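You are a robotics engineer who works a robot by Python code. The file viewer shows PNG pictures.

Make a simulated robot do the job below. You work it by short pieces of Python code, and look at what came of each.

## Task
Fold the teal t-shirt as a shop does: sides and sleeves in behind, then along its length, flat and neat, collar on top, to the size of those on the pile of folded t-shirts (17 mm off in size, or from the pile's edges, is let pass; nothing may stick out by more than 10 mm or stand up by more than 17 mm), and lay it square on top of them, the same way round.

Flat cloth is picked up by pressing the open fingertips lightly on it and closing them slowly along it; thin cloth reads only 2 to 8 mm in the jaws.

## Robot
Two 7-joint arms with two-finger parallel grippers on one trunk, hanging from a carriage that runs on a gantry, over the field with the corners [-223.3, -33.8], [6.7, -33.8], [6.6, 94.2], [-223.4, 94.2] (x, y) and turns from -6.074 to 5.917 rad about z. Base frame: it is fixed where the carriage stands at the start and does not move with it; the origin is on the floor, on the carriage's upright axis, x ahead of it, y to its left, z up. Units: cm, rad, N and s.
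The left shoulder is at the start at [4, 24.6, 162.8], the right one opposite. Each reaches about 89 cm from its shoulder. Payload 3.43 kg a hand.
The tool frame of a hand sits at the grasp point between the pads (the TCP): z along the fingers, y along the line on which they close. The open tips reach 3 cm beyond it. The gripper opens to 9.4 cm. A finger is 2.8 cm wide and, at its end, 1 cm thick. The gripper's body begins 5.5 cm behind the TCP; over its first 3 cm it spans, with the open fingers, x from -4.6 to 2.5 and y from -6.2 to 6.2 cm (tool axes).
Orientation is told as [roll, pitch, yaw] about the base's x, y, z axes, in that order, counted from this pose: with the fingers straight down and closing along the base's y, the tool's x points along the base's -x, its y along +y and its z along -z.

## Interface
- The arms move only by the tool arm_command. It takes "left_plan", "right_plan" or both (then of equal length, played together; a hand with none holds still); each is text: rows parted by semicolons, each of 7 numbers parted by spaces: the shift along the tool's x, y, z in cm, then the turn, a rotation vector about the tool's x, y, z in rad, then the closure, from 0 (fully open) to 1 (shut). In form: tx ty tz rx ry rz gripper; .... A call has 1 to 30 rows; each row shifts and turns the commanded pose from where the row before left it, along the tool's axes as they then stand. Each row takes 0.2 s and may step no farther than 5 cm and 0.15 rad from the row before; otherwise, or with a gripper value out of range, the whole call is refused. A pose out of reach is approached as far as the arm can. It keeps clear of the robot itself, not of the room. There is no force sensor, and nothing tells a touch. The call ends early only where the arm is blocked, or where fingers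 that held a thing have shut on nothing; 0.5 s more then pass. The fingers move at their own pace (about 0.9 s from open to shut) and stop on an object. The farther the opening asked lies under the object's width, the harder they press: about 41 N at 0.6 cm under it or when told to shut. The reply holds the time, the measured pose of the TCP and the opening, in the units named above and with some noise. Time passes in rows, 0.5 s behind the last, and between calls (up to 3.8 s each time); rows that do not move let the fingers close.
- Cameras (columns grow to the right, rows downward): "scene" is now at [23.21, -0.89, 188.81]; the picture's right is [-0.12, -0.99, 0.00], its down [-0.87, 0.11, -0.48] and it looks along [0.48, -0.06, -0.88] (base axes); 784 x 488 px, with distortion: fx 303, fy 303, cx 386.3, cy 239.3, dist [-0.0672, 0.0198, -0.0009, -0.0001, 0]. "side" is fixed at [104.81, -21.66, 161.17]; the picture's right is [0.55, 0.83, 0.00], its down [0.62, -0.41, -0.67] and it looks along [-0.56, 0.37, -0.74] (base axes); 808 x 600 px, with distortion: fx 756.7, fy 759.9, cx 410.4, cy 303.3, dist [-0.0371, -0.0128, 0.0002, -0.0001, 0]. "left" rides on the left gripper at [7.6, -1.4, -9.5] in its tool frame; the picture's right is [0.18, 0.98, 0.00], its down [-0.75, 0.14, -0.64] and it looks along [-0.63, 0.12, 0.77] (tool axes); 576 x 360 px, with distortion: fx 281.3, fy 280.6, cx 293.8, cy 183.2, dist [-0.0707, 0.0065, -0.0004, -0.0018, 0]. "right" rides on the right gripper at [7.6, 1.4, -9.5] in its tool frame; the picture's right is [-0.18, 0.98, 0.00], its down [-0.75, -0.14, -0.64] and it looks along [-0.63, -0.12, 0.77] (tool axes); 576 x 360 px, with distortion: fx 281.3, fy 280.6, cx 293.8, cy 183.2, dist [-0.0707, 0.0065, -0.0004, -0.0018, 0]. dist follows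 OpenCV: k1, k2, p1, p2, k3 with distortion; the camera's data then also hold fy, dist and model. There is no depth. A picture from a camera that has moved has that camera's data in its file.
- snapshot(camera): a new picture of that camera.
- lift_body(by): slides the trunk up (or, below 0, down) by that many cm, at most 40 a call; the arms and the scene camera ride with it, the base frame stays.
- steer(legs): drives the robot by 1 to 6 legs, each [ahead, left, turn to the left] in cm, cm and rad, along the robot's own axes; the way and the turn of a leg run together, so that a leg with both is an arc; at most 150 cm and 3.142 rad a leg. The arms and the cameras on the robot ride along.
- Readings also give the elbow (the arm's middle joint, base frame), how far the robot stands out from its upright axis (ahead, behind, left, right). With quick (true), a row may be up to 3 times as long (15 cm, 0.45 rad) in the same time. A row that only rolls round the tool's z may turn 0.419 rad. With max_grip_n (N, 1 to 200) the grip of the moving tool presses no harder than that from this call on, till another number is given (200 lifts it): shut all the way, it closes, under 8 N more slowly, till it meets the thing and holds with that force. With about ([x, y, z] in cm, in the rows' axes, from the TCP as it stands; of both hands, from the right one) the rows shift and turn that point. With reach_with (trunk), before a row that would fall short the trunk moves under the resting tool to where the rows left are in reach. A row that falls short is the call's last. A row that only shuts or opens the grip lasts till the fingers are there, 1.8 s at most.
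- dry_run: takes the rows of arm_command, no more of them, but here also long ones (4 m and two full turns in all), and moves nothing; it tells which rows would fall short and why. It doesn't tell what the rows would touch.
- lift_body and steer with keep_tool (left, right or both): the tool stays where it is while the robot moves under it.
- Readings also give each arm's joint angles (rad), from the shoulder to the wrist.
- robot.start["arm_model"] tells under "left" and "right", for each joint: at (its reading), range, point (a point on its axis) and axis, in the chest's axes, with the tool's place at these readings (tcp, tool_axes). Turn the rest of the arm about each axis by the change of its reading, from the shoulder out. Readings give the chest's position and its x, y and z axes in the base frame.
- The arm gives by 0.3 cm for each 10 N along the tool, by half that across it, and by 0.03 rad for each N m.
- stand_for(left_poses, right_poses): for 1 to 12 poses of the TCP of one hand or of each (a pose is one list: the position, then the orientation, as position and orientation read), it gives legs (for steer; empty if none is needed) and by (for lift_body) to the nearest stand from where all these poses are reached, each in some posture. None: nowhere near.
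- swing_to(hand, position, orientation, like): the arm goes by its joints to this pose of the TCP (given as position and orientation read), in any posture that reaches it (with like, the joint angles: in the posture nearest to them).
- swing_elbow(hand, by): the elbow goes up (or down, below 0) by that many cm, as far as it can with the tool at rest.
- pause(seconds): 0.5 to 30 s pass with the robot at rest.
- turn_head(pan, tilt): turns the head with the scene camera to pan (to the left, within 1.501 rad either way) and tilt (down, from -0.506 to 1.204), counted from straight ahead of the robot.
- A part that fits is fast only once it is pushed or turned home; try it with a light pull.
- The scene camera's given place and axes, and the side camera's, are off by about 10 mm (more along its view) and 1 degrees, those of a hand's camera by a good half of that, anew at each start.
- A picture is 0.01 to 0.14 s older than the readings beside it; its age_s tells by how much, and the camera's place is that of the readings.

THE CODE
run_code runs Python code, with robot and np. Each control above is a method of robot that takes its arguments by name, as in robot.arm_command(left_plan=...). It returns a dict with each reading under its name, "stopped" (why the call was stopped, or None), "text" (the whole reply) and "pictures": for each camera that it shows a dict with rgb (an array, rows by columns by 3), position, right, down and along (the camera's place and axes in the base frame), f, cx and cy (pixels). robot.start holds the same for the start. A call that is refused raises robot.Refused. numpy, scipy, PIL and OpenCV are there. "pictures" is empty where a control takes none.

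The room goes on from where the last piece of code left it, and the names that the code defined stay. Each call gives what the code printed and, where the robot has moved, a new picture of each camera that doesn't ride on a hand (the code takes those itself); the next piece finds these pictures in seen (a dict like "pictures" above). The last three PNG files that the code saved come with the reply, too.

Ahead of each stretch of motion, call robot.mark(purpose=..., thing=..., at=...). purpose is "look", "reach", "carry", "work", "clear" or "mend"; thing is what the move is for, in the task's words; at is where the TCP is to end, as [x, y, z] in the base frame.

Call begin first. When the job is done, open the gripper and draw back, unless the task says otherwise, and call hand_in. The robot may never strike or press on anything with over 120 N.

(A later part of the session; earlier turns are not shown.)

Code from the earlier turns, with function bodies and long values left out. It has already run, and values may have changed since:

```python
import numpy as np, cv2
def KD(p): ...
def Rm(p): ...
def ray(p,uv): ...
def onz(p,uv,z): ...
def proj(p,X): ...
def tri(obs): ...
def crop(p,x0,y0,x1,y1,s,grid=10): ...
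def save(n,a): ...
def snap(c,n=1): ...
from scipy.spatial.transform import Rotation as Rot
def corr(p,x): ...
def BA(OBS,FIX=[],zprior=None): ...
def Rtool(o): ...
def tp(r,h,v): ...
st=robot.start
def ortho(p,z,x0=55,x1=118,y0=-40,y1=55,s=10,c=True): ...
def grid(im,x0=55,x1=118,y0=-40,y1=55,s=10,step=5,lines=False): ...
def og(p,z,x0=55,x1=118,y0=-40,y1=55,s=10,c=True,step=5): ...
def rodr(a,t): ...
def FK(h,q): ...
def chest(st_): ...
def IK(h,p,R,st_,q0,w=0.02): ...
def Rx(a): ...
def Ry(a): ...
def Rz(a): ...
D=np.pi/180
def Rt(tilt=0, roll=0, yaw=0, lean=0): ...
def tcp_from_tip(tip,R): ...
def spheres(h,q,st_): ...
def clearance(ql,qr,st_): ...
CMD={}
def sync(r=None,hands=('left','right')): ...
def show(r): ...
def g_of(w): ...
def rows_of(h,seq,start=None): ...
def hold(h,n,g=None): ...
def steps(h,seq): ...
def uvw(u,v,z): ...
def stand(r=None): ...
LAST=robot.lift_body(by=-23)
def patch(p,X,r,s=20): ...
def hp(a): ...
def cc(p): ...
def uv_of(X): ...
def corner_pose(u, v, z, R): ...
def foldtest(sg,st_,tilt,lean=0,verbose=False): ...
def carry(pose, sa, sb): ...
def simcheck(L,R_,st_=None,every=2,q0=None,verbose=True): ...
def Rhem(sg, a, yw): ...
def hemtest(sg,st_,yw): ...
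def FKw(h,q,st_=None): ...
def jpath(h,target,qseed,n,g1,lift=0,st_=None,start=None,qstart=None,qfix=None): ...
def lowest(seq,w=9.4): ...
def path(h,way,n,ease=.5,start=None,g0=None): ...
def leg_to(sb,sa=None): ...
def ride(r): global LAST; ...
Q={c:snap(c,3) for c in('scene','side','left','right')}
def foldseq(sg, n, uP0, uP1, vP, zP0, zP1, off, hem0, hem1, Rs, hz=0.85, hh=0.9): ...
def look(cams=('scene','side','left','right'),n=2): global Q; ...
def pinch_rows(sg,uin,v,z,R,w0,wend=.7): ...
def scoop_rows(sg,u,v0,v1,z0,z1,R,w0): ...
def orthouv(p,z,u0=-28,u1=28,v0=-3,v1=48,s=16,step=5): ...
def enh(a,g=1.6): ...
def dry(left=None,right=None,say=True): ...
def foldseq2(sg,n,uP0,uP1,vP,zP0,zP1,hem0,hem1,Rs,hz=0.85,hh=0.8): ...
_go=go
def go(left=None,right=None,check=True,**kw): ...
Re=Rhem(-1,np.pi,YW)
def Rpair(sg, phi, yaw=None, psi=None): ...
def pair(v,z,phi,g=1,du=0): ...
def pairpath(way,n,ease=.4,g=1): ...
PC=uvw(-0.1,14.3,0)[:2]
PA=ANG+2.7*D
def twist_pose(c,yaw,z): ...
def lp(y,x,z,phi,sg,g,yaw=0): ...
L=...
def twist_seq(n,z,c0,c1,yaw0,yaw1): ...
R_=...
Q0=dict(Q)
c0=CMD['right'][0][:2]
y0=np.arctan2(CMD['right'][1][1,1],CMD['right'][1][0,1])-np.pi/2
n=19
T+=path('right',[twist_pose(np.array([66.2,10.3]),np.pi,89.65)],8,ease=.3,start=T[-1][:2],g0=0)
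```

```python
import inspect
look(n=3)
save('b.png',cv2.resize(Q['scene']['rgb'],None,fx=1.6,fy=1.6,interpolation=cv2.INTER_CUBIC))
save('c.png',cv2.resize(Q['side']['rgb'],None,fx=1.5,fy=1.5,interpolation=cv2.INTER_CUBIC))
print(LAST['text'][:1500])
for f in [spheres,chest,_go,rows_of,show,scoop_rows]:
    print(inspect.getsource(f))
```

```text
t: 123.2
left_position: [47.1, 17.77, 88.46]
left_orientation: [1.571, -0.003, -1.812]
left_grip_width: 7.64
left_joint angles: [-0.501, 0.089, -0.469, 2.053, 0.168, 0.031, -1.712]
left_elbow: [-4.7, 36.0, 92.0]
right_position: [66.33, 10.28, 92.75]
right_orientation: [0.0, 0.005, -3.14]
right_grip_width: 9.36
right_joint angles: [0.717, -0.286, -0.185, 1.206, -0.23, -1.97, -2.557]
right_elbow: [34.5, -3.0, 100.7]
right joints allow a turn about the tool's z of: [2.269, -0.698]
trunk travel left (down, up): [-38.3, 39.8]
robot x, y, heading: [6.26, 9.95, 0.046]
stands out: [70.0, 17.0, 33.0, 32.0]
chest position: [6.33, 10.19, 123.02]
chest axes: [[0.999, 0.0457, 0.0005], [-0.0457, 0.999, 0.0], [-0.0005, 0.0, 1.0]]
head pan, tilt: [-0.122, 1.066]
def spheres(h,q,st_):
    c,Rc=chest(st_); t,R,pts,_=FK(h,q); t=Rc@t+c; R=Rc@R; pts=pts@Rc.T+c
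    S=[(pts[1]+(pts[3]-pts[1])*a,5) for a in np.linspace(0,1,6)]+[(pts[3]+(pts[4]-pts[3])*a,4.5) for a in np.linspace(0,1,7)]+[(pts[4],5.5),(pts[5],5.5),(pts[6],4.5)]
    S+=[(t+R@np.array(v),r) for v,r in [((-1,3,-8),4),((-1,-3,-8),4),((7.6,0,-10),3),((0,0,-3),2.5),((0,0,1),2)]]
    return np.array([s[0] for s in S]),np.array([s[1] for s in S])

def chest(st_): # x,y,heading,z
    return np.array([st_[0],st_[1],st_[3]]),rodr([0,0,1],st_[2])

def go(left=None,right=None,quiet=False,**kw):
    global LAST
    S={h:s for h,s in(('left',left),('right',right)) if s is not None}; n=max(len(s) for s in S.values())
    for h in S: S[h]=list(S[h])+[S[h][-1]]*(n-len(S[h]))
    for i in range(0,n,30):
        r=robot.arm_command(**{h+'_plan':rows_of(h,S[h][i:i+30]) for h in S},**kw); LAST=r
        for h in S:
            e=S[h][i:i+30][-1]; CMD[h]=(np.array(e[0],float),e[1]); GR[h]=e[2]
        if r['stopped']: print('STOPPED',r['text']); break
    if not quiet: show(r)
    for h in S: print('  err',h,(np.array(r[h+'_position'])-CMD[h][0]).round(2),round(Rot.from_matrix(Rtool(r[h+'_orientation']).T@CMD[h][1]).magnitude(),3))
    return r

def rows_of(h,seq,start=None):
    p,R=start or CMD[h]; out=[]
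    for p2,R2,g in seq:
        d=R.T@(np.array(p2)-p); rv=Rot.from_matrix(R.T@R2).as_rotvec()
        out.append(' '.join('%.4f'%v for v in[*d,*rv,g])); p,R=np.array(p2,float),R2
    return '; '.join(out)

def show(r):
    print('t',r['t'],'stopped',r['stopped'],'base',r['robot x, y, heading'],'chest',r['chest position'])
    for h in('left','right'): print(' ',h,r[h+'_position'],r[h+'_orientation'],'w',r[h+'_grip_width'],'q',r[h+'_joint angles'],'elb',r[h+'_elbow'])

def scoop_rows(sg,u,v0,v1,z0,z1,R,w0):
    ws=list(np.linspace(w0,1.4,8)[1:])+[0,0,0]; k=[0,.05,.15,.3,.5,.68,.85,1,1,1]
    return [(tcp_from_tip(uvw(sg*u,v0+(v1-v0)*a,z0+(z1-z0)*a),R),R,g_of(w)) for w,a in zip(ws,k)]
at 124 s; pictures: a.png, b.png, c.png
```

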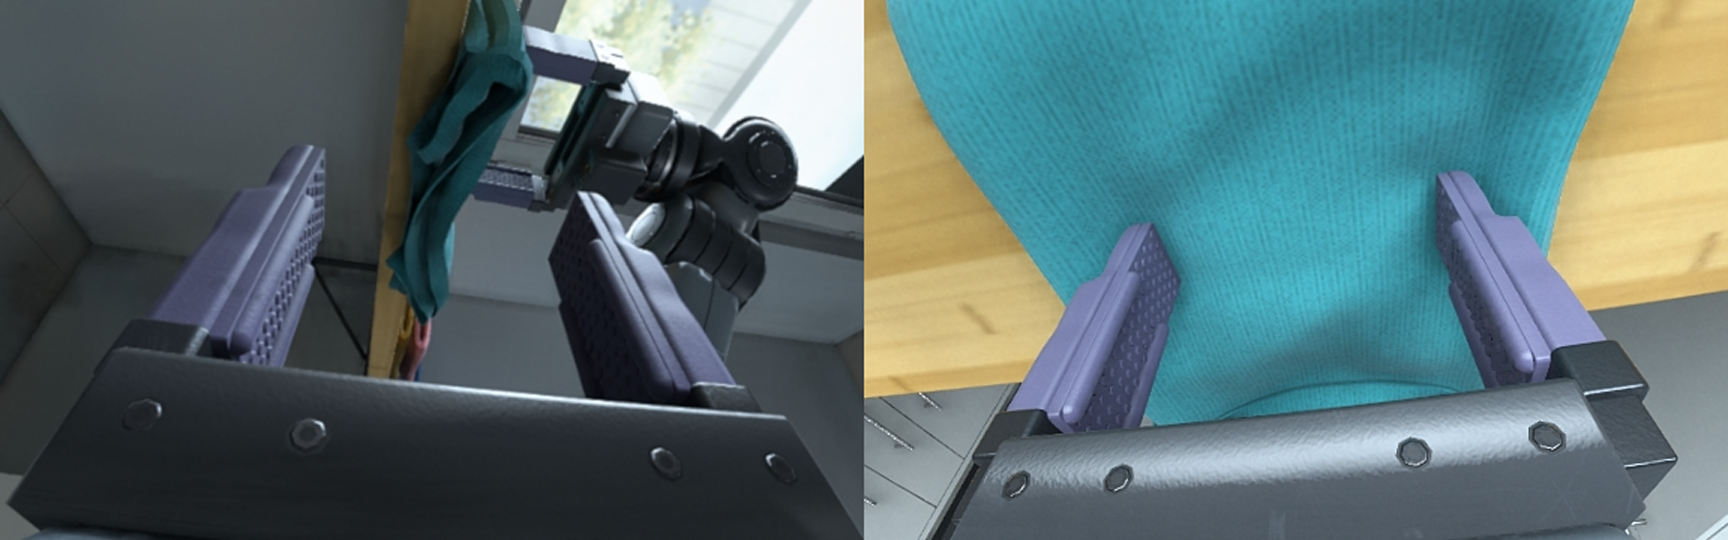

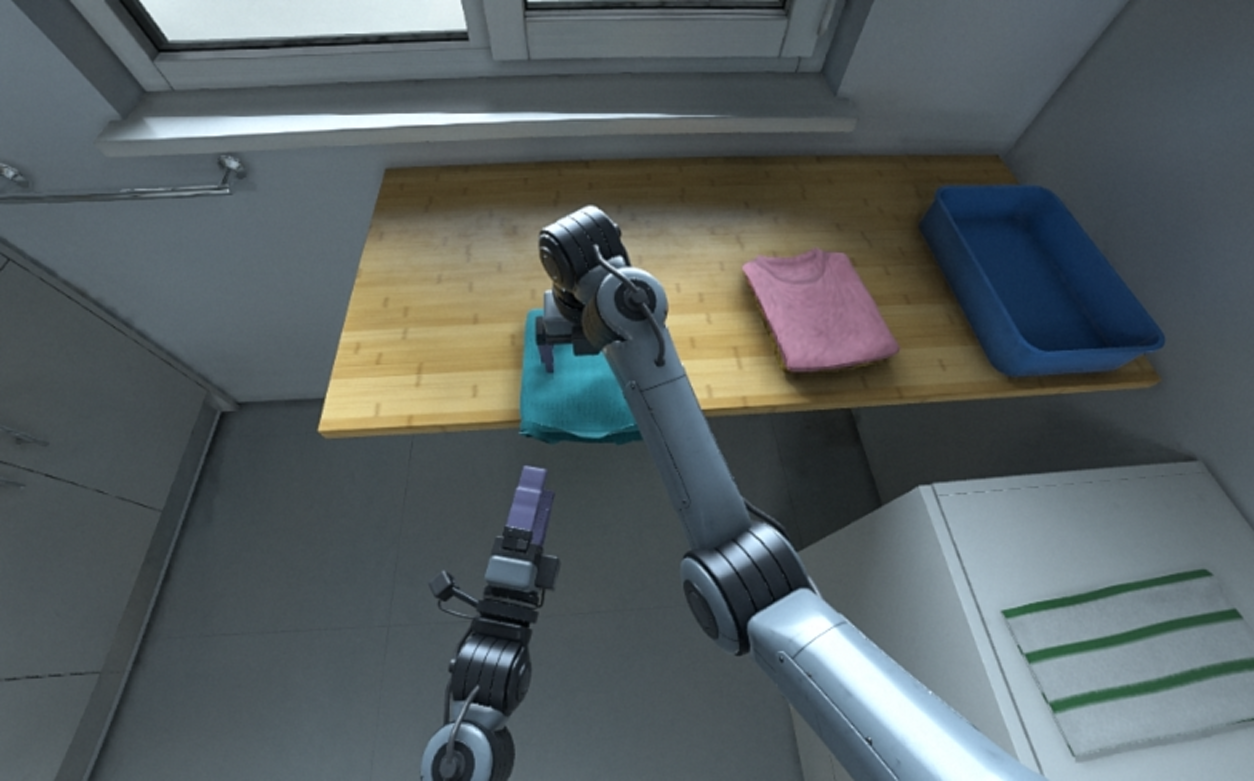

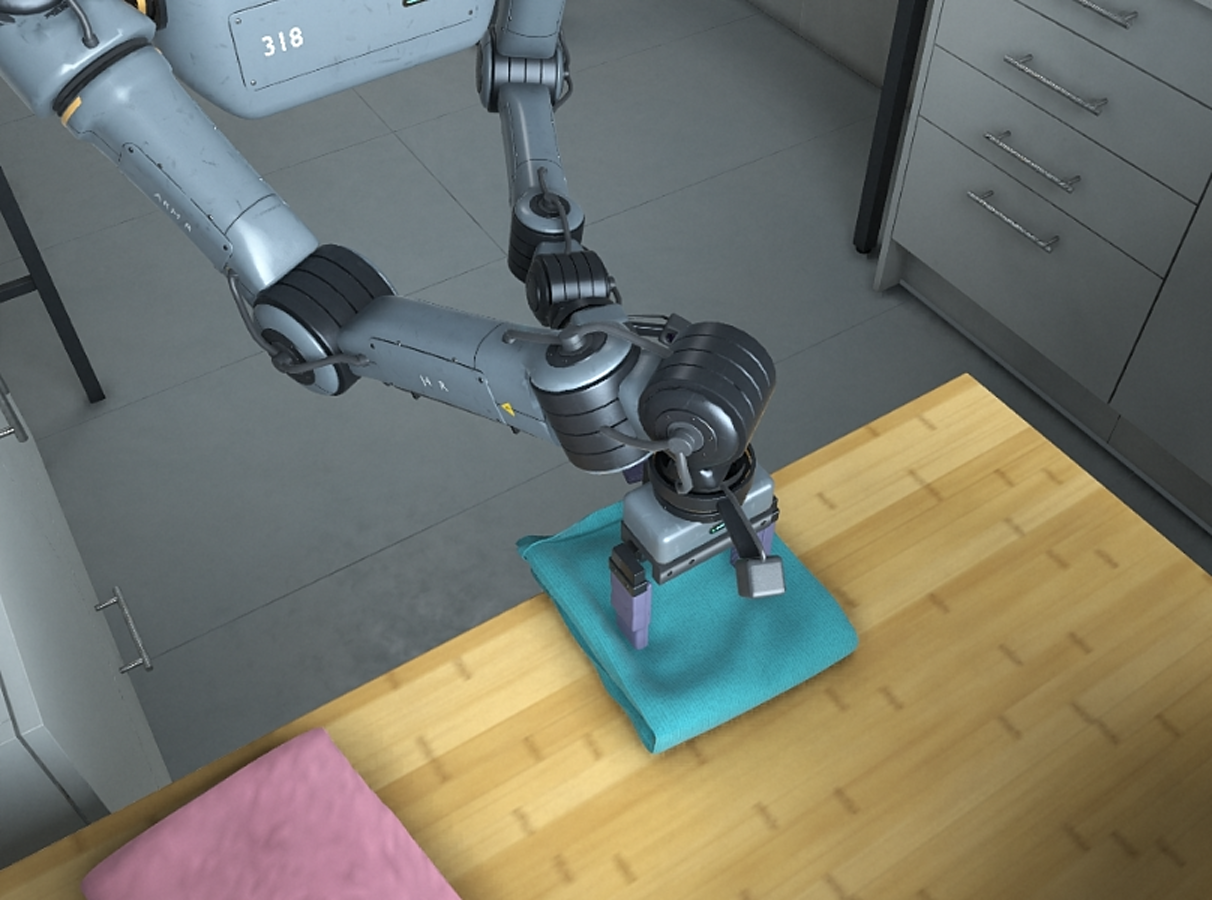

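```python
save('b.png',enh(crop(Q['left'],230,0,400,260,5,False)) if True else None)
st=stand(); print(st)
pe,Re,_=lp(3.6,50,88.5,0,-1,0)
print(pe)
p0,R00=CMD['right']
for name,way in {
 'A':[(p0+[-.5,-.2,4.5],Rt(10*D,yaw=np.pi)@np.eye(3) if False else Ry(-10*D)@R00,0),
      (np.array([60,6,101.]),Rpair(-1,50*D,yaw=0)@Rz(0.9),0),
      (np.array([50,3.5,97.]),Rpair(-1,18*D,yaw=0)@Rz(0.2),0),
      (pe,Re,0.1)]}.items():
    for w in way: print(Rot.from_matrix(R00.T@w[1]).as_rotvec().round(2), w[1][:,0].round(2))
```

```text
Traceback (most recent call last):
  File "code64", line 1, in <module>
    save('b.png',enh(crop(Q['left'],230,0,400,260,5,False)) if True else None)
                     ~~~~^^^^^^^^^^^^^^^^^^^^^^^^^^^^^^^^^
  File "code2", line 26, in crop
    for x in range((x0//grid+1)*grid,x1,grid):
                    ~~^^~~~~
ZeroDivisionError: integer division or modulo by zero
at 124 s; pictures: none, as the robot has not moved
```

```python
def zoom(p,x0,y0,x1,y1,s,gam=0.6):
    im=p['rgb'][y0:y1,x0:x1].astype(float)/255
    im=(im**gam*255).clip(0,255).astype(np.uint8)
    return cv2.resize(im,None,fx=s,fy=s,interpolation=cv2.INTER_CUBIC)
save('b.png',np.ascontiguousarray(np.rot90(zoom(Q['left'],230,0,400,260,5),1)))
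st=stand(); print(st)
pe,Re,_=lp(3.6,50,88.5,0,-1,0)
p0,R00=CMD['right']
print(pe,Re.round(2),Rot.from_matrix(R00.T@Re).as_rotvec())
for ph in (90,70,45,20,0):
    R=Rpair(-1,ph*D,yaw=0); print(ph,R[:,0].round(2),R[:,2].round(2),IK('right',pe,R,st,np.array(LAST['right_joint angles']))[0].round(2))
```

```text
(6.33, 10.19, np.float64(0.04571387545311796), 123.02)
[47.08911282  2.87423431 88.5       ] [[ 0.24 -0.    0.97]
 [-0.97  0.    0.24]
 [-0.   -1.   -0.  ]] [1.31492533 1.02733226 1.02733226]
90 [-0.   -0.97 -0.24] [-0.    0.24 -0.97] [-0.03 -0.24 -0.19  2.08  0.   -1.98 -1.34]
70 [ 0.08 -0.97 -0.23] [ 0.33  0.24 -0.91] [-0.1  -0.01 -0.39  2.24  0.24 -1.74 -1.41]
45 [ 0.17 -0.97 -0.17] [ 0.69  0.24 -0.69] [-0.42 -0.24 -0.43  2.32  0.6  -1.08 -2.13]
20 [ 0.23 -0.97 -0.08] [ 0.91  0.24 -0.33] [-0.68 -0.37 -0.18  2.25 -0.14 -0.45 -1.91]
0 [ 0.24 -0.97 -0.  ] [ 0.97  0.24 -0.  ] [-0.67 -0.37 -0.07  2.09 -0.36  0.04 -1.94]
at 124 s; pictures: b.png
```

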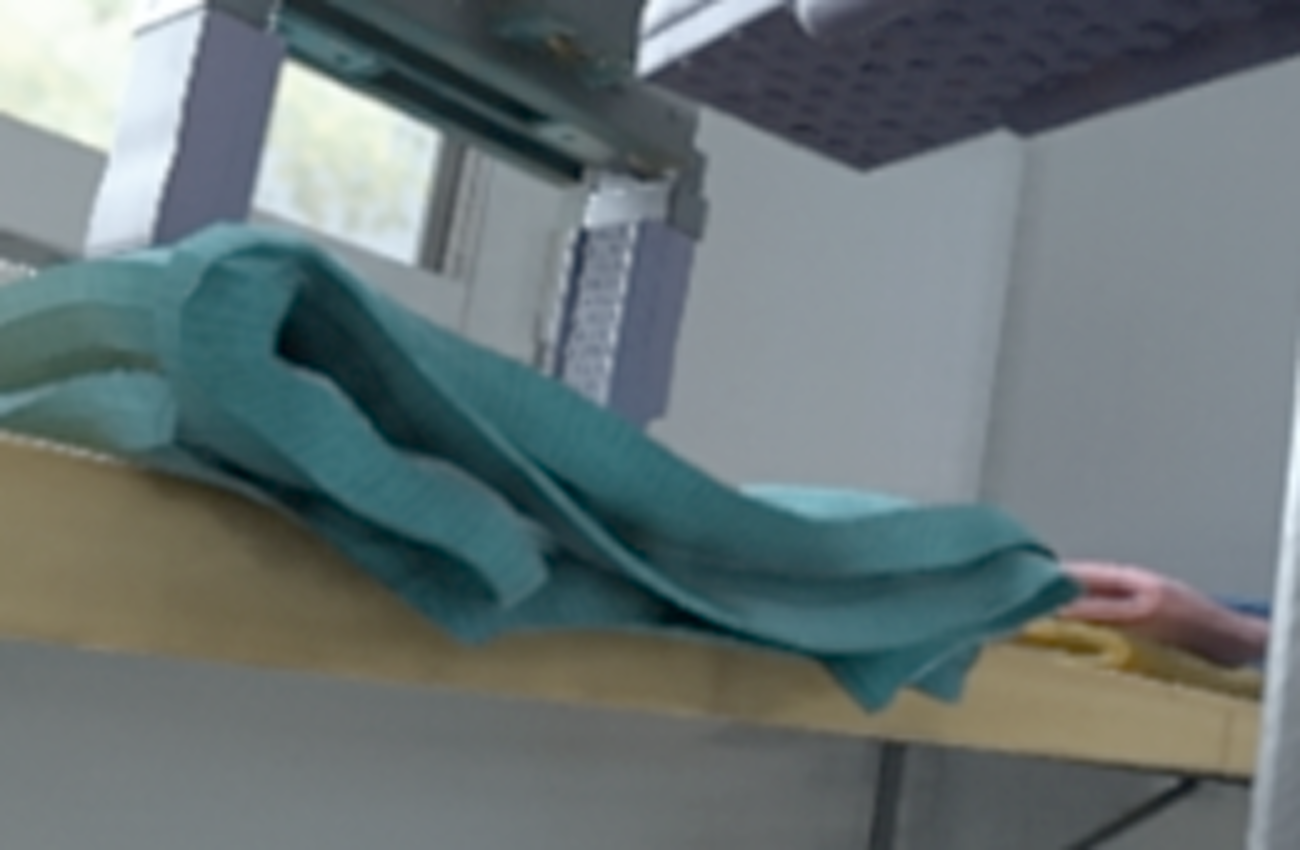

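```python
pe,Re,_=lp(3.4,50,88.5,0,-1,0)
way=[(p0+[-.2,-.1,3.5],Ry(-6*D)@R00,0,.16),
     (np.array([60.5,6.5,99.]),Ry(-35*D)@Rz(-28*D)@R00,0,.42),
     (np.array([51,3.5,96.]),Rpair(-1,22*D,yaw=0)@Rz(-0.25),0.05,.75),
     (pe,Re,0.1,1)]
for w in way: print(w[1][:,0].round(2),w[1][:,2].round(2))
Rr=path('right',way,22,ease=.35)
print(steps('right',Rr)); print(lowest(Rr))
simcheck(None,Rr,every=2); dry(None,Rr)
```

```text
[ 0.99 -0.    0.1 ] [ 0.1   0.   -0.99]
[ 0.72 -0.47  0.51] [ 0.57  0.   -0.82]
[ 0.31 -0.94  0.14] [ 0.9   0.24 -0.36]
[ 0.24 -0.97 -0.  ] [ 0.97  0.24 -0.  ]
(np.float64(2.09), 0.18)
[90.4, 91.1, 91.9, 92.6, 93.1, 93.6, 94.0, 94.3, 94.4, 94.1, 94.5, 99.2, 99.6, 100.5, None, None, None, None, None, None, None, None]
0 [-0.5   0.09 -0.47  2.05  0.17  0.03 -1.71] 0.0 [ 0.71 -0.26 -0.25  1.24 -0.09 -1.98 -2.65] 0.0 cl 14.0 elb [-5. 36. 92.] [ 35.  -4. 100.]
2 [-0.5   0.09 -0.47  2.05  0.17  0.03 -1.71] 0.0 [ 0.71 -0.24 -0.31  1.29  0.   -1.98 -2.71] 0.3 cl 14.3 elb [-5. 36. 92.] [ 35.  -4. 100.]
4 [-0.5   0.09 -0.47  2.05  0.17  0.03 -1.71] 0.0 [ 0.69 -0.22 -0.34  1.38  0.   -1.98 -2.67] 0.1 cl 14.6 elb [-5. 36. 92.] [ 34.  -5. 100.]
6 [-0.5   0.09 -0.47  2.05  0.17  0.03 -1.71] 0.0 [ 0.6  -0.13 -0.44  1.62  0.06 -1.92 -2.5 ] 0.0 cl 15.2 elb [-5. 36. 92.] [32. -8. 97.]
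8 [-0.5   0.09 -0.47  2.05  0.17  0.03 -1.71] 0.0 [ 0.51  0.06 -0.6   1.88  0.14 -1.84 -2.22] 0.0 cl 15.3 elb [-5. 36. 92.] [ 30. -14.  95.]
10 [-0.5   0.09 -0.47  2.05  0.17  0.03 -1.71] 0.0 [ 0.4   0.25 -0.7   2.11  0.24 -1.65 -1.94] 0.0 cl 14.5 elb [-5. 36. 92.] [ 27. -20.  93.]
12 [-0.5   0.09 -0.47  2.05  0.17  0.03 -1.71] 0.0 [ 0.37  0.54 -0.95  2.28  0.49 -1.36 -1.6 ] 0.0 cl 12.1 elb [-5. 36. 92.] [ 25. -29.  95.]
14 [-0.5   0.09 -0.47  2.05  0.17  0.03 -1.71] 0.0 [ 0.4   0.62 -1.3   2.32  1.14 -0.99 -1.73] 0.0 cl 10.1 elb [-5. 36. 92.] [ 24. -31.  96.]
16 [-0.5   0.09 -0.47  2.05  0.17  0.03 -1.71] 0.0 [ 0.31  0.66 -1.38  2.28  1.18 -0.69 -1.61] 0.0 cl 9.3 elb [-5. 36. 92.] [ 22. -32.  96.]
18 [-0.5   0.09 -0.47  2.05  0.17  0.03 -1.71] 0.0 [ 0.25  0.67 -1.43  2.19  1.2  -0.45 -1.5 ] 0.0 cl 9.2 elb [-5. 36. 92.] [ 20. -32.  96.]
20 [-0.5   0.09 -0.47  2.05  0.17  0.03 -1.71] 0.0 [ 0.22  0.65 -1.46  2.08  1.23 -0.27 -1.39] 0.0 cl 9.0 elb [-5. 36. 92.] [ 19. -32.  95.]
21 [-0.5   0.09 -0.47  2.05  0.17  0.03 -1.71] 0.0 [ 0.2   0.63 -1.47  2.02  1.25 -0.2  -1.34] 0.0 cl 9.0 elb [-5. 36. 92.] [ 18. -31.  95.]
min clearance 9.0
every row is in reach
at 124 s; pictures: scene, side
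```

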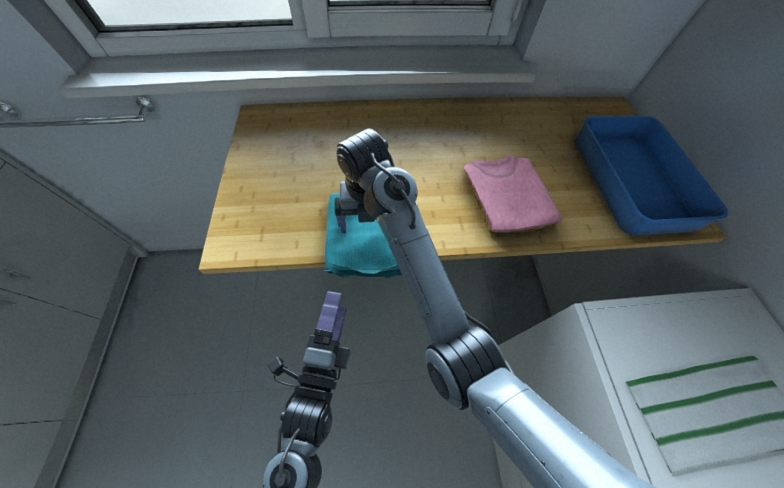

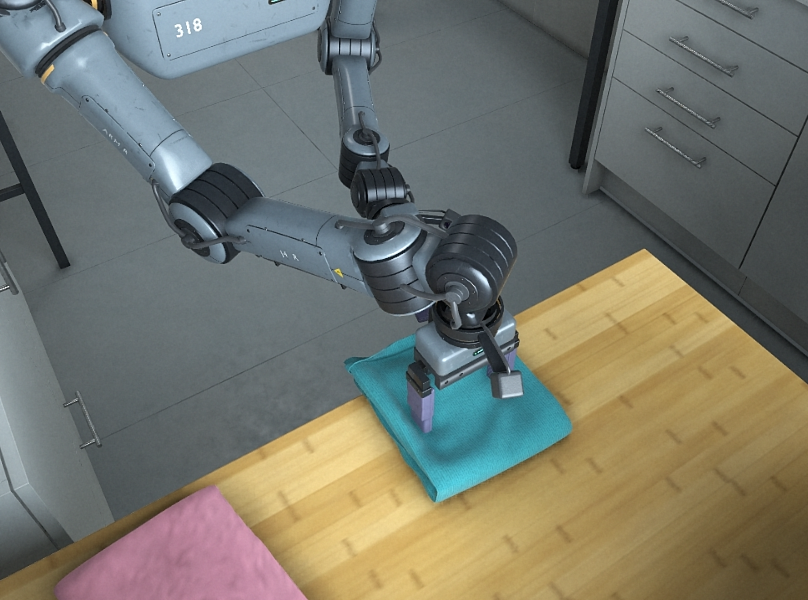

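```python
st6=(st[0],st[1],st[2],st[3]+6)
qs={h:np.array(LAST[h+'_joint angles']) for h in('left','right')}
ps=p0+[0,0,6]
def trial(way,n,st_,start,q0,every=3):
    Rr=path('right',way,n,ease=.35,start=start,g0=0)
    p,R=start; a=b=0
    for p2,R2,g in Rr:
        a=max(a,np.linalg.norm(p2-p)); b=max(b,Rot.from_matrix(R.T@R2).magnitude()); p,R=p2,R2
    print('steps',round(a,2),round(b,3)); print(lowest(Rr))
    simcheck(None,Rr,st_=st_,every=every,q0=q0); return Rr
for k,way in enumerate([
  [(np.array([62,7.5,98.]),Ry(-40*D)@Rz(-25*D)@R00,0,.36),(np.array([52,4.0,95.]),Rpair(-1,18*D,yaw=0)@Rz(-0.4),0.05,.72),(pe,Re,0.1,1)],
  [(np.array([65,10,98.]),Rz(15*D)@Ry(-45*D)@R00,0,.36),(np.array([54,6.0,96.]),Rz(8*D)@Rpair(-1,10*D,yaw=0)@Rz(-0.8),0.05,.68),(pe,Re,0.1,1)],
  [(np.array([66,12,98.5]),Rz(20*D)@Ry(-50*D)@Rz(-15*D)@R00,0,.38),(np.array([55,7.0,96.5]),Rz(10*D)@Rpair(-1,8*D,yaw=0)@Rz(-0.5),0.05,.7),(pe,Re,0.1,1)],
  ]):
    print('---',k); trial(way,24,st6,(ps,R00),qs)
```

```text
--- 0
steps 1.95 0.139
[95.5, 95.3, 95.2, 95.0, 94.7, 94.5, 94.2, 93.8, 93.5, 93.0, 92.2, 91.4, 92.1, 98.5, 99.7, None, None, None, None, None, None, None, None, None]
0 [-0.47  0.09 -0.45  1.87  0.16  0.18 -1.67] 0.0 [ 0.68 -0.27 -0.21  1.27 -0.23 -1.95 -2.53] 0.0 cl 17.3 elb [-4. 36. 98.] [ 34.  -3. 106.]
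3 [-0.47  0.09 -0.45  1.87  0.16  0.18 -1.67] 0.0 [ 0.56 -0.2  -0.3   1.47 -0.2  -1.85 -2.41] 0.0 cl 17.2 elb [-4. 36. 98.] [ 31.  -6. 103.]
6 [-0.47  0.09 -0.45  1.87  0.16  0.18 -1.67] 0.0 [ 0.46 -0.03 -0.48  1.69 -0.14 -1.69 -2.19] 0.0 cl 15.8 elb [-4. 36. 98.] [ 29. -11. 100.]
9 [-0.47  0.09 -0.45  1.87  0.16  0.18 -1.67] 0.0 [ 0.46  0.29 -0.81  1.89  0.05 -1.49 -1.81] 0.0 cl 13.3 elb [-4. 36. 98.] [ 28. -21. 100.]
12 [-0.47  0.09 -0.45  1.87  0.16  0.18 -1.67] 0.0 [ 0.48  0.59 -1.2   2.08  0.59 -1.17 -1.64] 0.0 cl 12.0 elb [-4. 36. 98.] [ 27. -30. 103.]
15 [-0.47  0.09 -0.45  1.87  0.16  0.18 -1.67] 0.0 [ 0.31  0.63 -1.33  2.1   1.02 -0.7  -1.65] 0.0 cl 9.8 elb [-4. 36. 98.] [ 22. -31. 101.]
18 [-0.47  0.09 -0.45  1.87  0.16  0.18 -1.67] 0.0 [ 0.21  0.64 -1.38  2.03  1.09 -0.41 -1.48] 0.0 cl 9.0 elb [-4. 36. 98.] [ 19. -32. 101.]
21 [-0.47  0.09 -0.45  1.87  0.16  0.18 -1.67] 0.0 [ 0.15  0.61 -1.41  1.9   1.15 -0.2  -1.32] 0.0 cl 8.8 elb [-4. 36. 98.] [ 17. -31. 100.]
23 [-0.47  0.09 -0.45  1.87  0.16  0.18 -1.67] 0.0 [ 0.12  0.57 -1.41  1.81  1.19 -0.09 -1.21] 0.0 cl 9.0 elb [-4. 36. 98.] [ 16. -30.  99.]
min clearance 8.8
--- 1
steps 2.62 0.17
[95.5, 95.4, 95.3, 95.2, 95.1, 95.0, 94.9, 94.9, 94.9, 94.5, 93.7, 92.9, 92.1, 91.4, 92.8, None, None, None, None, None, None, None, None, None]
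0 [-0.47  0.09 -0.45  1.87  0.16  0.18 -1.67] 0.0 [ 0.68 -0.27 -0.21  1.27 -0.25 -1.94 -2.56] 0.0 cl 17.3 elb [-4. 36. 98.] [ 34.  -3. 106.]
3 [-0.47  0.09 -0.45  1.87  0.16  0.18 -1.67] 0.0 [ 0.58 -0.21 -0.29  1.44 -0.3  -1.81 -2.55] 0.0 cl 17.1 elb [-4. 36. 98.] [ 32.  -5. 103.]
6 [-0.47  0.09 -0.45  1.87  0.16  0.18 -1.67] 0.0 [ 0.47 -0.07 -0.41  1.64 -0.33 -1.59 -2.51] 0.0 cl 15.2 elb [-4. 36. 98.] [ 29. -10. 100.]
9 [-0.47  0.09 -0.45  1.87  0.16  0.18 -1.67] 0.0 [ 0.4   0.21 -0.64  1.81 -0.16 -1.24 -2.4 ] 0.0 cl 12.4 elb [-4. 36. 98.] [ 27. -19.  99.]
12 [-0.47  0.09 -0.45  1.87  0.16  0.18 -1.67] 0.0 [ 0.1   0.35 -0.69  2.02  0.22 -0.8  -2.32] 0.0 cl 10.0 elb [-4. 36. 98.] [ 18. -24.  97.]
15 [-0.47  0.09 -0.45  1.87  0.16  0.18 -1.67] 0.0 [-0.18  0.37 -0.69  2.06  0.4  -0.32 -2.14] 0.0 cl 8.2 elb [-4. 36. 98.] [  9. -25.  97.]
18 [-0.47  0.09 -0.45  1.87  0.16  0.18 -1.67] 0.0 [-0.31  0.34 -0.66  2.02  0.44 -0.09 -1.88] 0.0 cl 8.0 elb [-4. 36. 98.] [  4. -24.  97.]
21 [-0.47  0.09 -0.45  1.87  0.16  0.18 -1.67] 0.0 [-0.39  0.3  -0.63  1.95  0.46  0.08 -1.66] 0.0 cl 8.4 elb [-4. 36. 98.] [  2. -23.  98.]
23 [-0.47  0.09 -0.45  1.87  0.16  0.18 -1.67] 0.0 [-0.42  0.26 -0.61  1.89  0.47  0.17 -1.53] 0.0 cl 9.0 elb [-4. 36. 98.] [  1. -22.  98.]
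min clearance 8.0
--- 2
steps 2.78 0.172
[95.5, 95.3, 95.1, 94.9, 94.8, 94.6, 94.5, 94.4, 94.4, 94.3, 93.6, 92.8, 92.1, 91.5, 91.0, 91.7, None, None, None, None, None, None, None, None]
0 [-0.47  0.09 -0.45  1.87  0.16  0.18 -1.67] 0.0 [ 0.68 -0.28 -0.21  1.26 -0.24 -1.94 -2.55] 0.0 cl 17.1 elb [-4. 36. 98.] [ 34.  -3. 106.]
3 [-0.47  0.09 -0.45  1.87  0.16  0.18 -1.67] 0.0 [ 0.58 -0.23 -0.28  1.44 -0.26 -1.79 -2.52] 0.0 cl 16.6 elb [-4. 36. 98.] [ 31.  -5. 103.]
6 [-0.47  0.09 -0.45  1.87  0.16  0.18 -1.67] 0.0 [ 0.46 -0.11 -0.4   1.62 -0.26 -1.54 -2.45] 0.0 cl 15.7 elb [-4. 36. 98.] [ 29.  -9. 100.]
9 [-0.47  0.09 -0.45  1.87  0.16  0.18 -1.67] 0.0 [ 0.39  0.13 -0.63  1.76 -0.07 -1.16 -2.38] 0.0 cl 13.1 elb [-4. 36. 98.] [ 27. -16.  99.]
12 [-0.47  0.09 -0.45  1.87  0.16  0.18 -1.67] 0.0 [ 0.07  0.17 -0.54  1.95  0.06 -0.76 -2.21] 0.0 cl 10.7 elb [-4. 36. 98.] [ 17. -18.  96.]
15 [-0.47  0.09 -0.45  1.87  0.16  0.18 -1.67] 0.0 [-0.24  0.19 -0.49  2.04  0.15 -0.3  -1.99] 0.0 cl 9.1 elb [-4. 36. 98.] [  6. -19.  96.]
18 [-0.47  0.09 -0.45  1.87  0.16  0.18 -1.67] 0.0 [-0.39  0.16 -0.47  2.02  0.2  -0.08 -1.86] 0.0 cl 8.2 elb [-4. 36. 98.] [  1. -19.  97.]
21 [-0.47  0.09 -0.45  1.87  0.16  0.18 -1.67] 0.0 [-0.48  0.13 -0.45  1.96  0.22  0.1  -1.73] 0.0 cl 8.4 elb [-4. 36. 98.] [ -1. -18.  98.]
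23 [-0.47  0.09 -0.45  1.87  0.16  0.18 -1.67] 0.0 [-0.51  0.11 -0.43  1.9   0.23  0.2  -1.65] 0.0 cl 9.0 elb [-4. 36. 98.] [ -3. -17.  98.]
min clearance 8.2
at 124 s; pictures: none, as the robot has not moved
```

```python
way=[(p0+[0,.1,3.6],Rz(3*D)@Ry(-9*D)@R00,0,.13),(np.array([65.5,12,99.]),Rz(20*D)@Ry(-50*D)@Rz(-15*D)@R00,0,.43),(np.array([53,6.5,98.5]),Rz(10*D)@Rpair(-1,8*D,yaw=0)@Rz(-0.5),0.05,.73),(pe,Re,0.1,1)]
Rr=path('right',way,28,ease=.25)
print(steps('right',Rr))
def low2(seq,xmin=53):
    o=[]
    for p,R,g in seq:
        hw=(1-g)*4.7+1
        pts=np.array([(x,y,3) for x in(-1.4,1.4) for y in(-hw,hw)]+[(x,y,-5.5) for x in(-4.6,2.5) for y in(-6.2,6.2)]+[(x,y,-8.5) for x in(-4.6,2.5) for y in(-6.2,6.2)]+[(9.8,y,-8.5) for y in(-3,3)])@R.T+p
        k=pts[:,0]>xmin; o.append(round(float(pts[k,2].min()),1) if k.any() else None)
    return o
print(low2(Rr)); simcheck(None,Rr,every=3); print(dry(None,Rr,say=False))
```

```text
(np.float64(2.6), 0.146)
[90.5, 91.3, 92.1, 92.8, 93.2, 93.4, 93.7, 94.0, 94.3, 94.6, 94.8, 94.9, 94.6, 94.1, 93.6, 93.3, 93.0, 92.8, 92.7, 92.5, 91.9, 91.8, 90.5, None, None, None, None, None]
0 [-0.5   0.09 -0.47  2.05  0.17  0.03 -1.71] 0.0 [ 0.71 -0.28 -0.2   1.25 -0.24 -1.98 -2.56] 0.0 cl 13.9 elb [-5. 36. 92.] [ 34.  -3. 100.]
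3 [-0.5   0.09 -0.47  2.05  0.17  0.03 -1.71] 0.0 [ 0.68 -0.27 -0.23  1.36 -0.26 -1.97 -2.56] 0.0 cl 14.2 elb [-5. 36. 92.] [ 34.  -3. 100.]
6 [-0.5   0.09 -0.47  2.05  0.17  0.03 -1.71] 0.0 [ 0.59 -0.23 -0.28  1.54 -0.29 -1.84 -2.54] 0.0 cl 14.4 elb [-5. 36. 92.] [32. -5. 97.]
9 [-0.5   0.09 -0.47  2.05  0.17  0.03 -1.71] 0.0 [ 0.49 -0.13 -0.38  1.73 -0.29 -1.61 -2.47] 0.0 cl 15.0 elb [-5. 36. 92.] [29. -8. 95.]
12 [-0.5   0.09 -0.47  2.05  0.17  0.03 -1.71] 0.0 [ 0.4   0.07 -0.53  1.87 -0.17 -1.29 -2.34] 0.0 cl 13.1 elb [-5. 36. 92.] [ 27. -14.  93.]
15 [-0.5   0.09 -0.47  2.05  0.17  0.03 -1.71] 0.0 [ 0.11  0.14 -0.52  2.11  0.03 -0.98 -2.22] 0.0 cl 11.4 elb [-5. 36. 92.] [ 18. -17.  90.]
18 [-0.5   0.09 -0.47  2.05  0.17  0.03 -1.71] 0.0 [-0.21  0.18 -0.5   2.26  0.15 -0.59 -2.09] 0.0 cl 9.9 elb [-5. 36. 92.] [  7. -19.  90.]
21 [-0.5   0.09 -0.47  2.05  0.17  0.03 -1.71] 0.0 [-0.38  0.17 -0.49  2.28  0.21 -0.36 -1.97] 0.0 cl 9.2 elb [-5. 36. 92.] [  2. -19.  91.]
24 [-0.5   0.09 -0.47  2.05  0.17  0.03 -1.71] 0.0 [-0.49  0.16 -0.48  2.21  0.24 -0.14 -1.84] 0.0 cl 8.6 elb [-5. 36. 92.] [ -2. -19.  92.]
27 [-0.5   0.09 -0.47  2.05  0.17  0.03 -1.71] 0.0 [-0.54  0.13 -0.46  2.09  0.26  0.05 -1.69] 0.0 cl 9.0 elb [-5. 36. 92.] [ -3. -18.  93.]
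min clearance 8.6
True
at 124 s; pictures: scene, side
```

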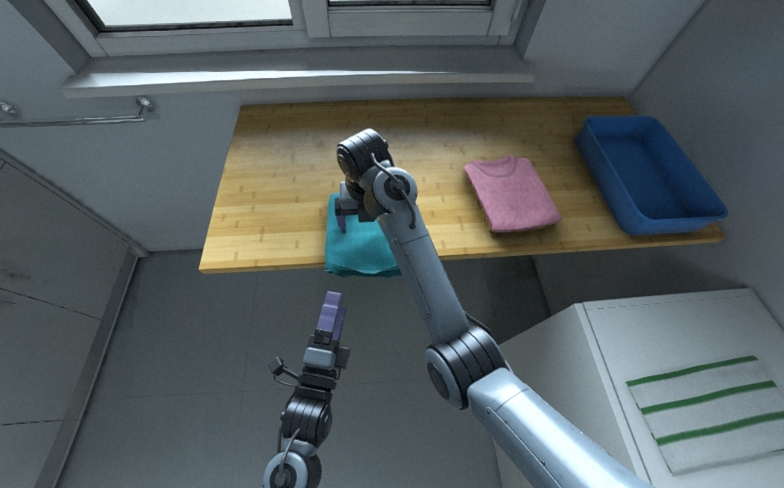

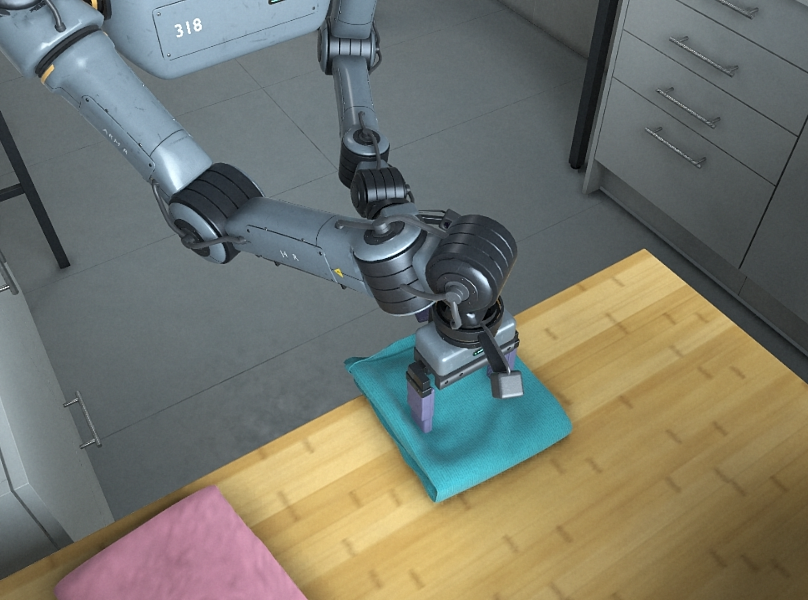

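```python
way=[(p0+[0,.1,3.8],Rz(3*D)@Ry(-9*D)@R00,0,.13),(np.array([65.2,12,99.6]),Rz(20*D)@Ry(-50*D)@Rz(-15*D)@R00,0,.43),(np.array([52,6.5,99.2]),Rz(10*D)@Rpair(-1,8*D,yaw=0)@Rz(-0.5),0.05,.73),(pe,Re,0.17,1)]
Rr=path('right',way,28,ease=.25)
print(steps('right',Rr),low2(Rr)); simcheck(None,Rr,verbose=False)
robot.mark(purpose='reach',thing='collar end of the folded teal t-shirt',at=[float(v) for v in pe])
go(None,Rr)
look(n=3)
save('b.png',np.hstack([np.rot90(zoom(Q['left'],230,0,400,260,3),1),np.rot90(zoom(Q['right'],180,0,350,260,3),-1)]))
save('c.png',og(Q['scene'],90.5,48,82,-5,26,25,step=2))
```

```text
(np.float64(2.72), 0.146) [90.5, 91.4, 92.2, 92.9, 93.4, 93.7, 94.1, 94.4, 94.8, 95.1, 95.3, 95.5, 95.2, 94.7, 94.3, 93.9, 93.6, 93.5, 93.4, 93.2, 92.6, 92.5, None, None, None, None, None, None]
min clearance 8.6
t 130.1 stopped None base [6.26, 9.95, 0.046] chest [6.29, 10.2, 123.02]
  left [47.03, 17.77, 88.44] [1.571, -0.003, -1.812] w 7.64 q [-0.501, 0.089, -0.469, 2.053, 0.168, 0.031, -1.712] elb [-4.7, 35.9, 92.0]
  right [47.09, 2.61, 88.47] [-1.572, -0.004, 1.817] w 7.67 q [-0.499, 0.208, -0.529, 2.086, 0.358, 0.045, -1.642] elb [-2.0, -20.3, 92.3]
  err right [ 0.   -0.06 -0.03] 0.005
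at 130 s; pictures: scene, side, a.png, b.png, c.png
```

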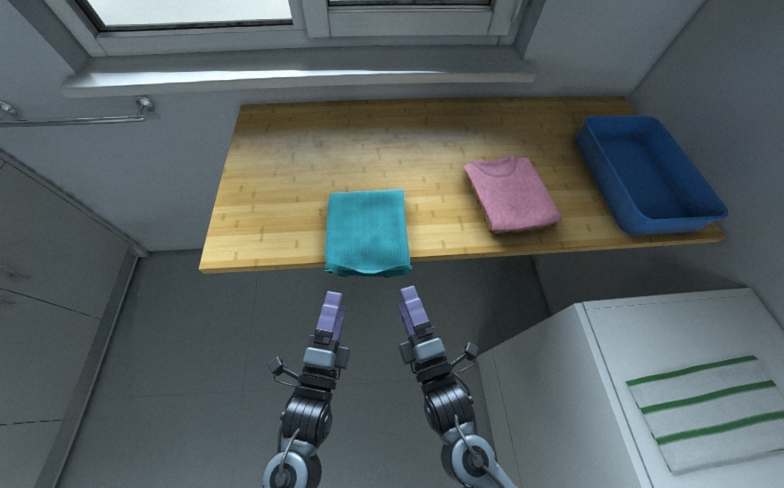

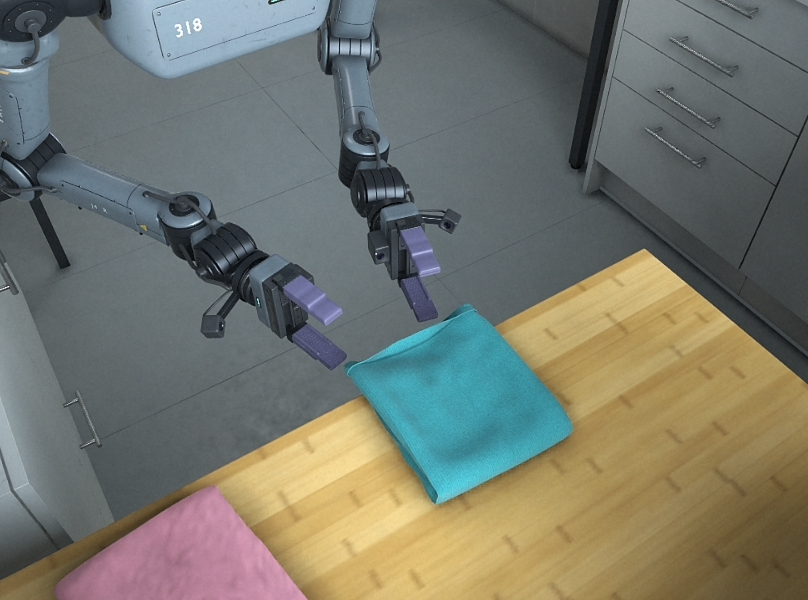

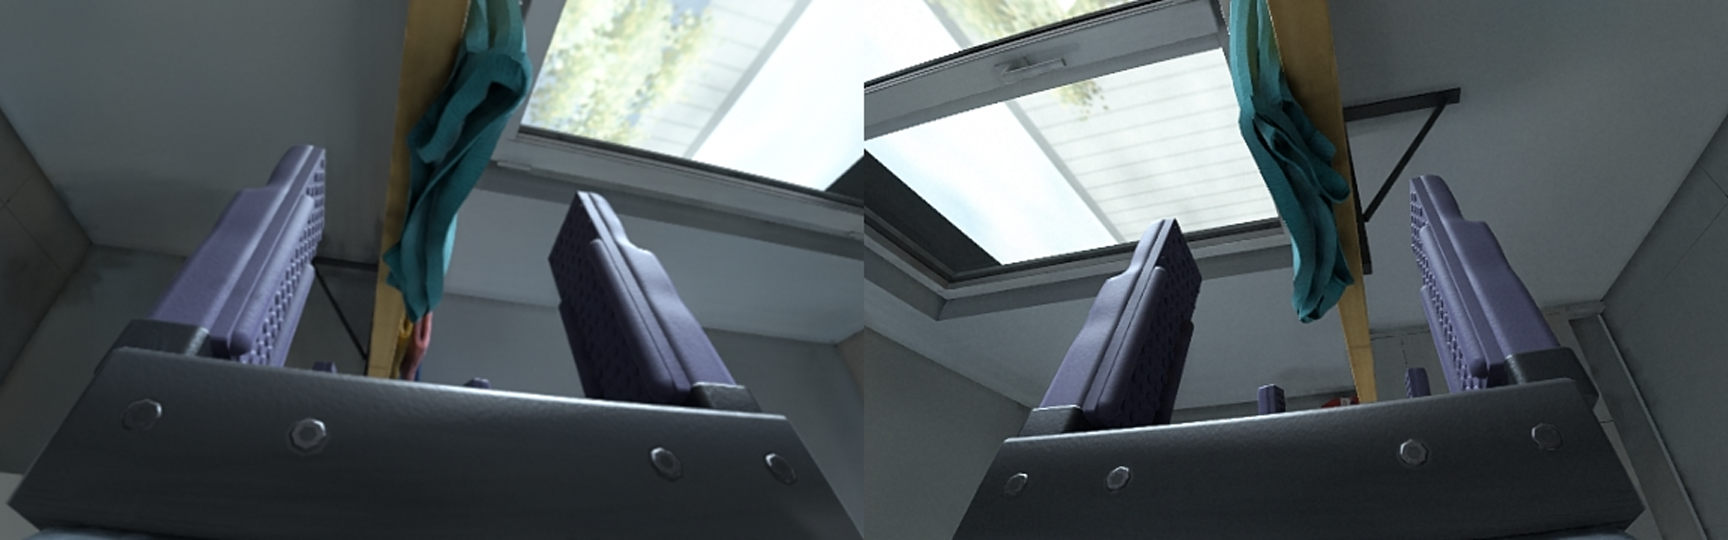

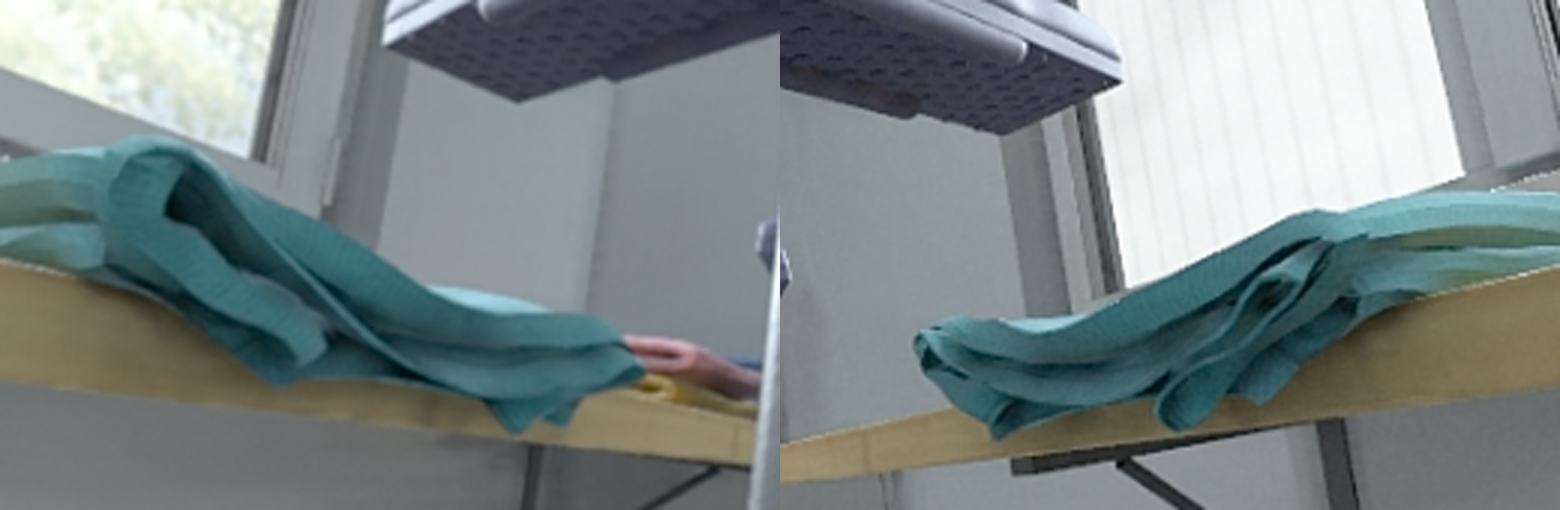

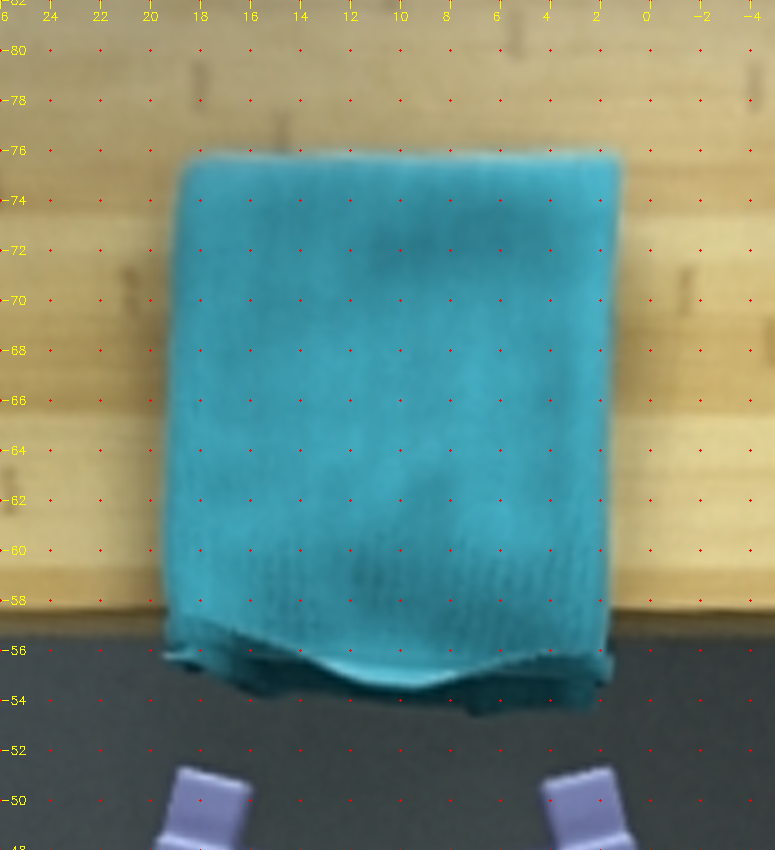

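```python
def zg(p,x0,y0,x1,y1,s,gam=.55):
    im=((p['rgb'].astype(float)/255)**gam*255).astype(np.uint8)
    return crop(im,x0,y0,x1,y1,s,10)
save('b.png',np.hstack([zg(Q['left'],240,0,370,230,6),zg(Q['right'],225,0,355,230,6)]))
```

```text
at 130 s; pictures: b.png
```

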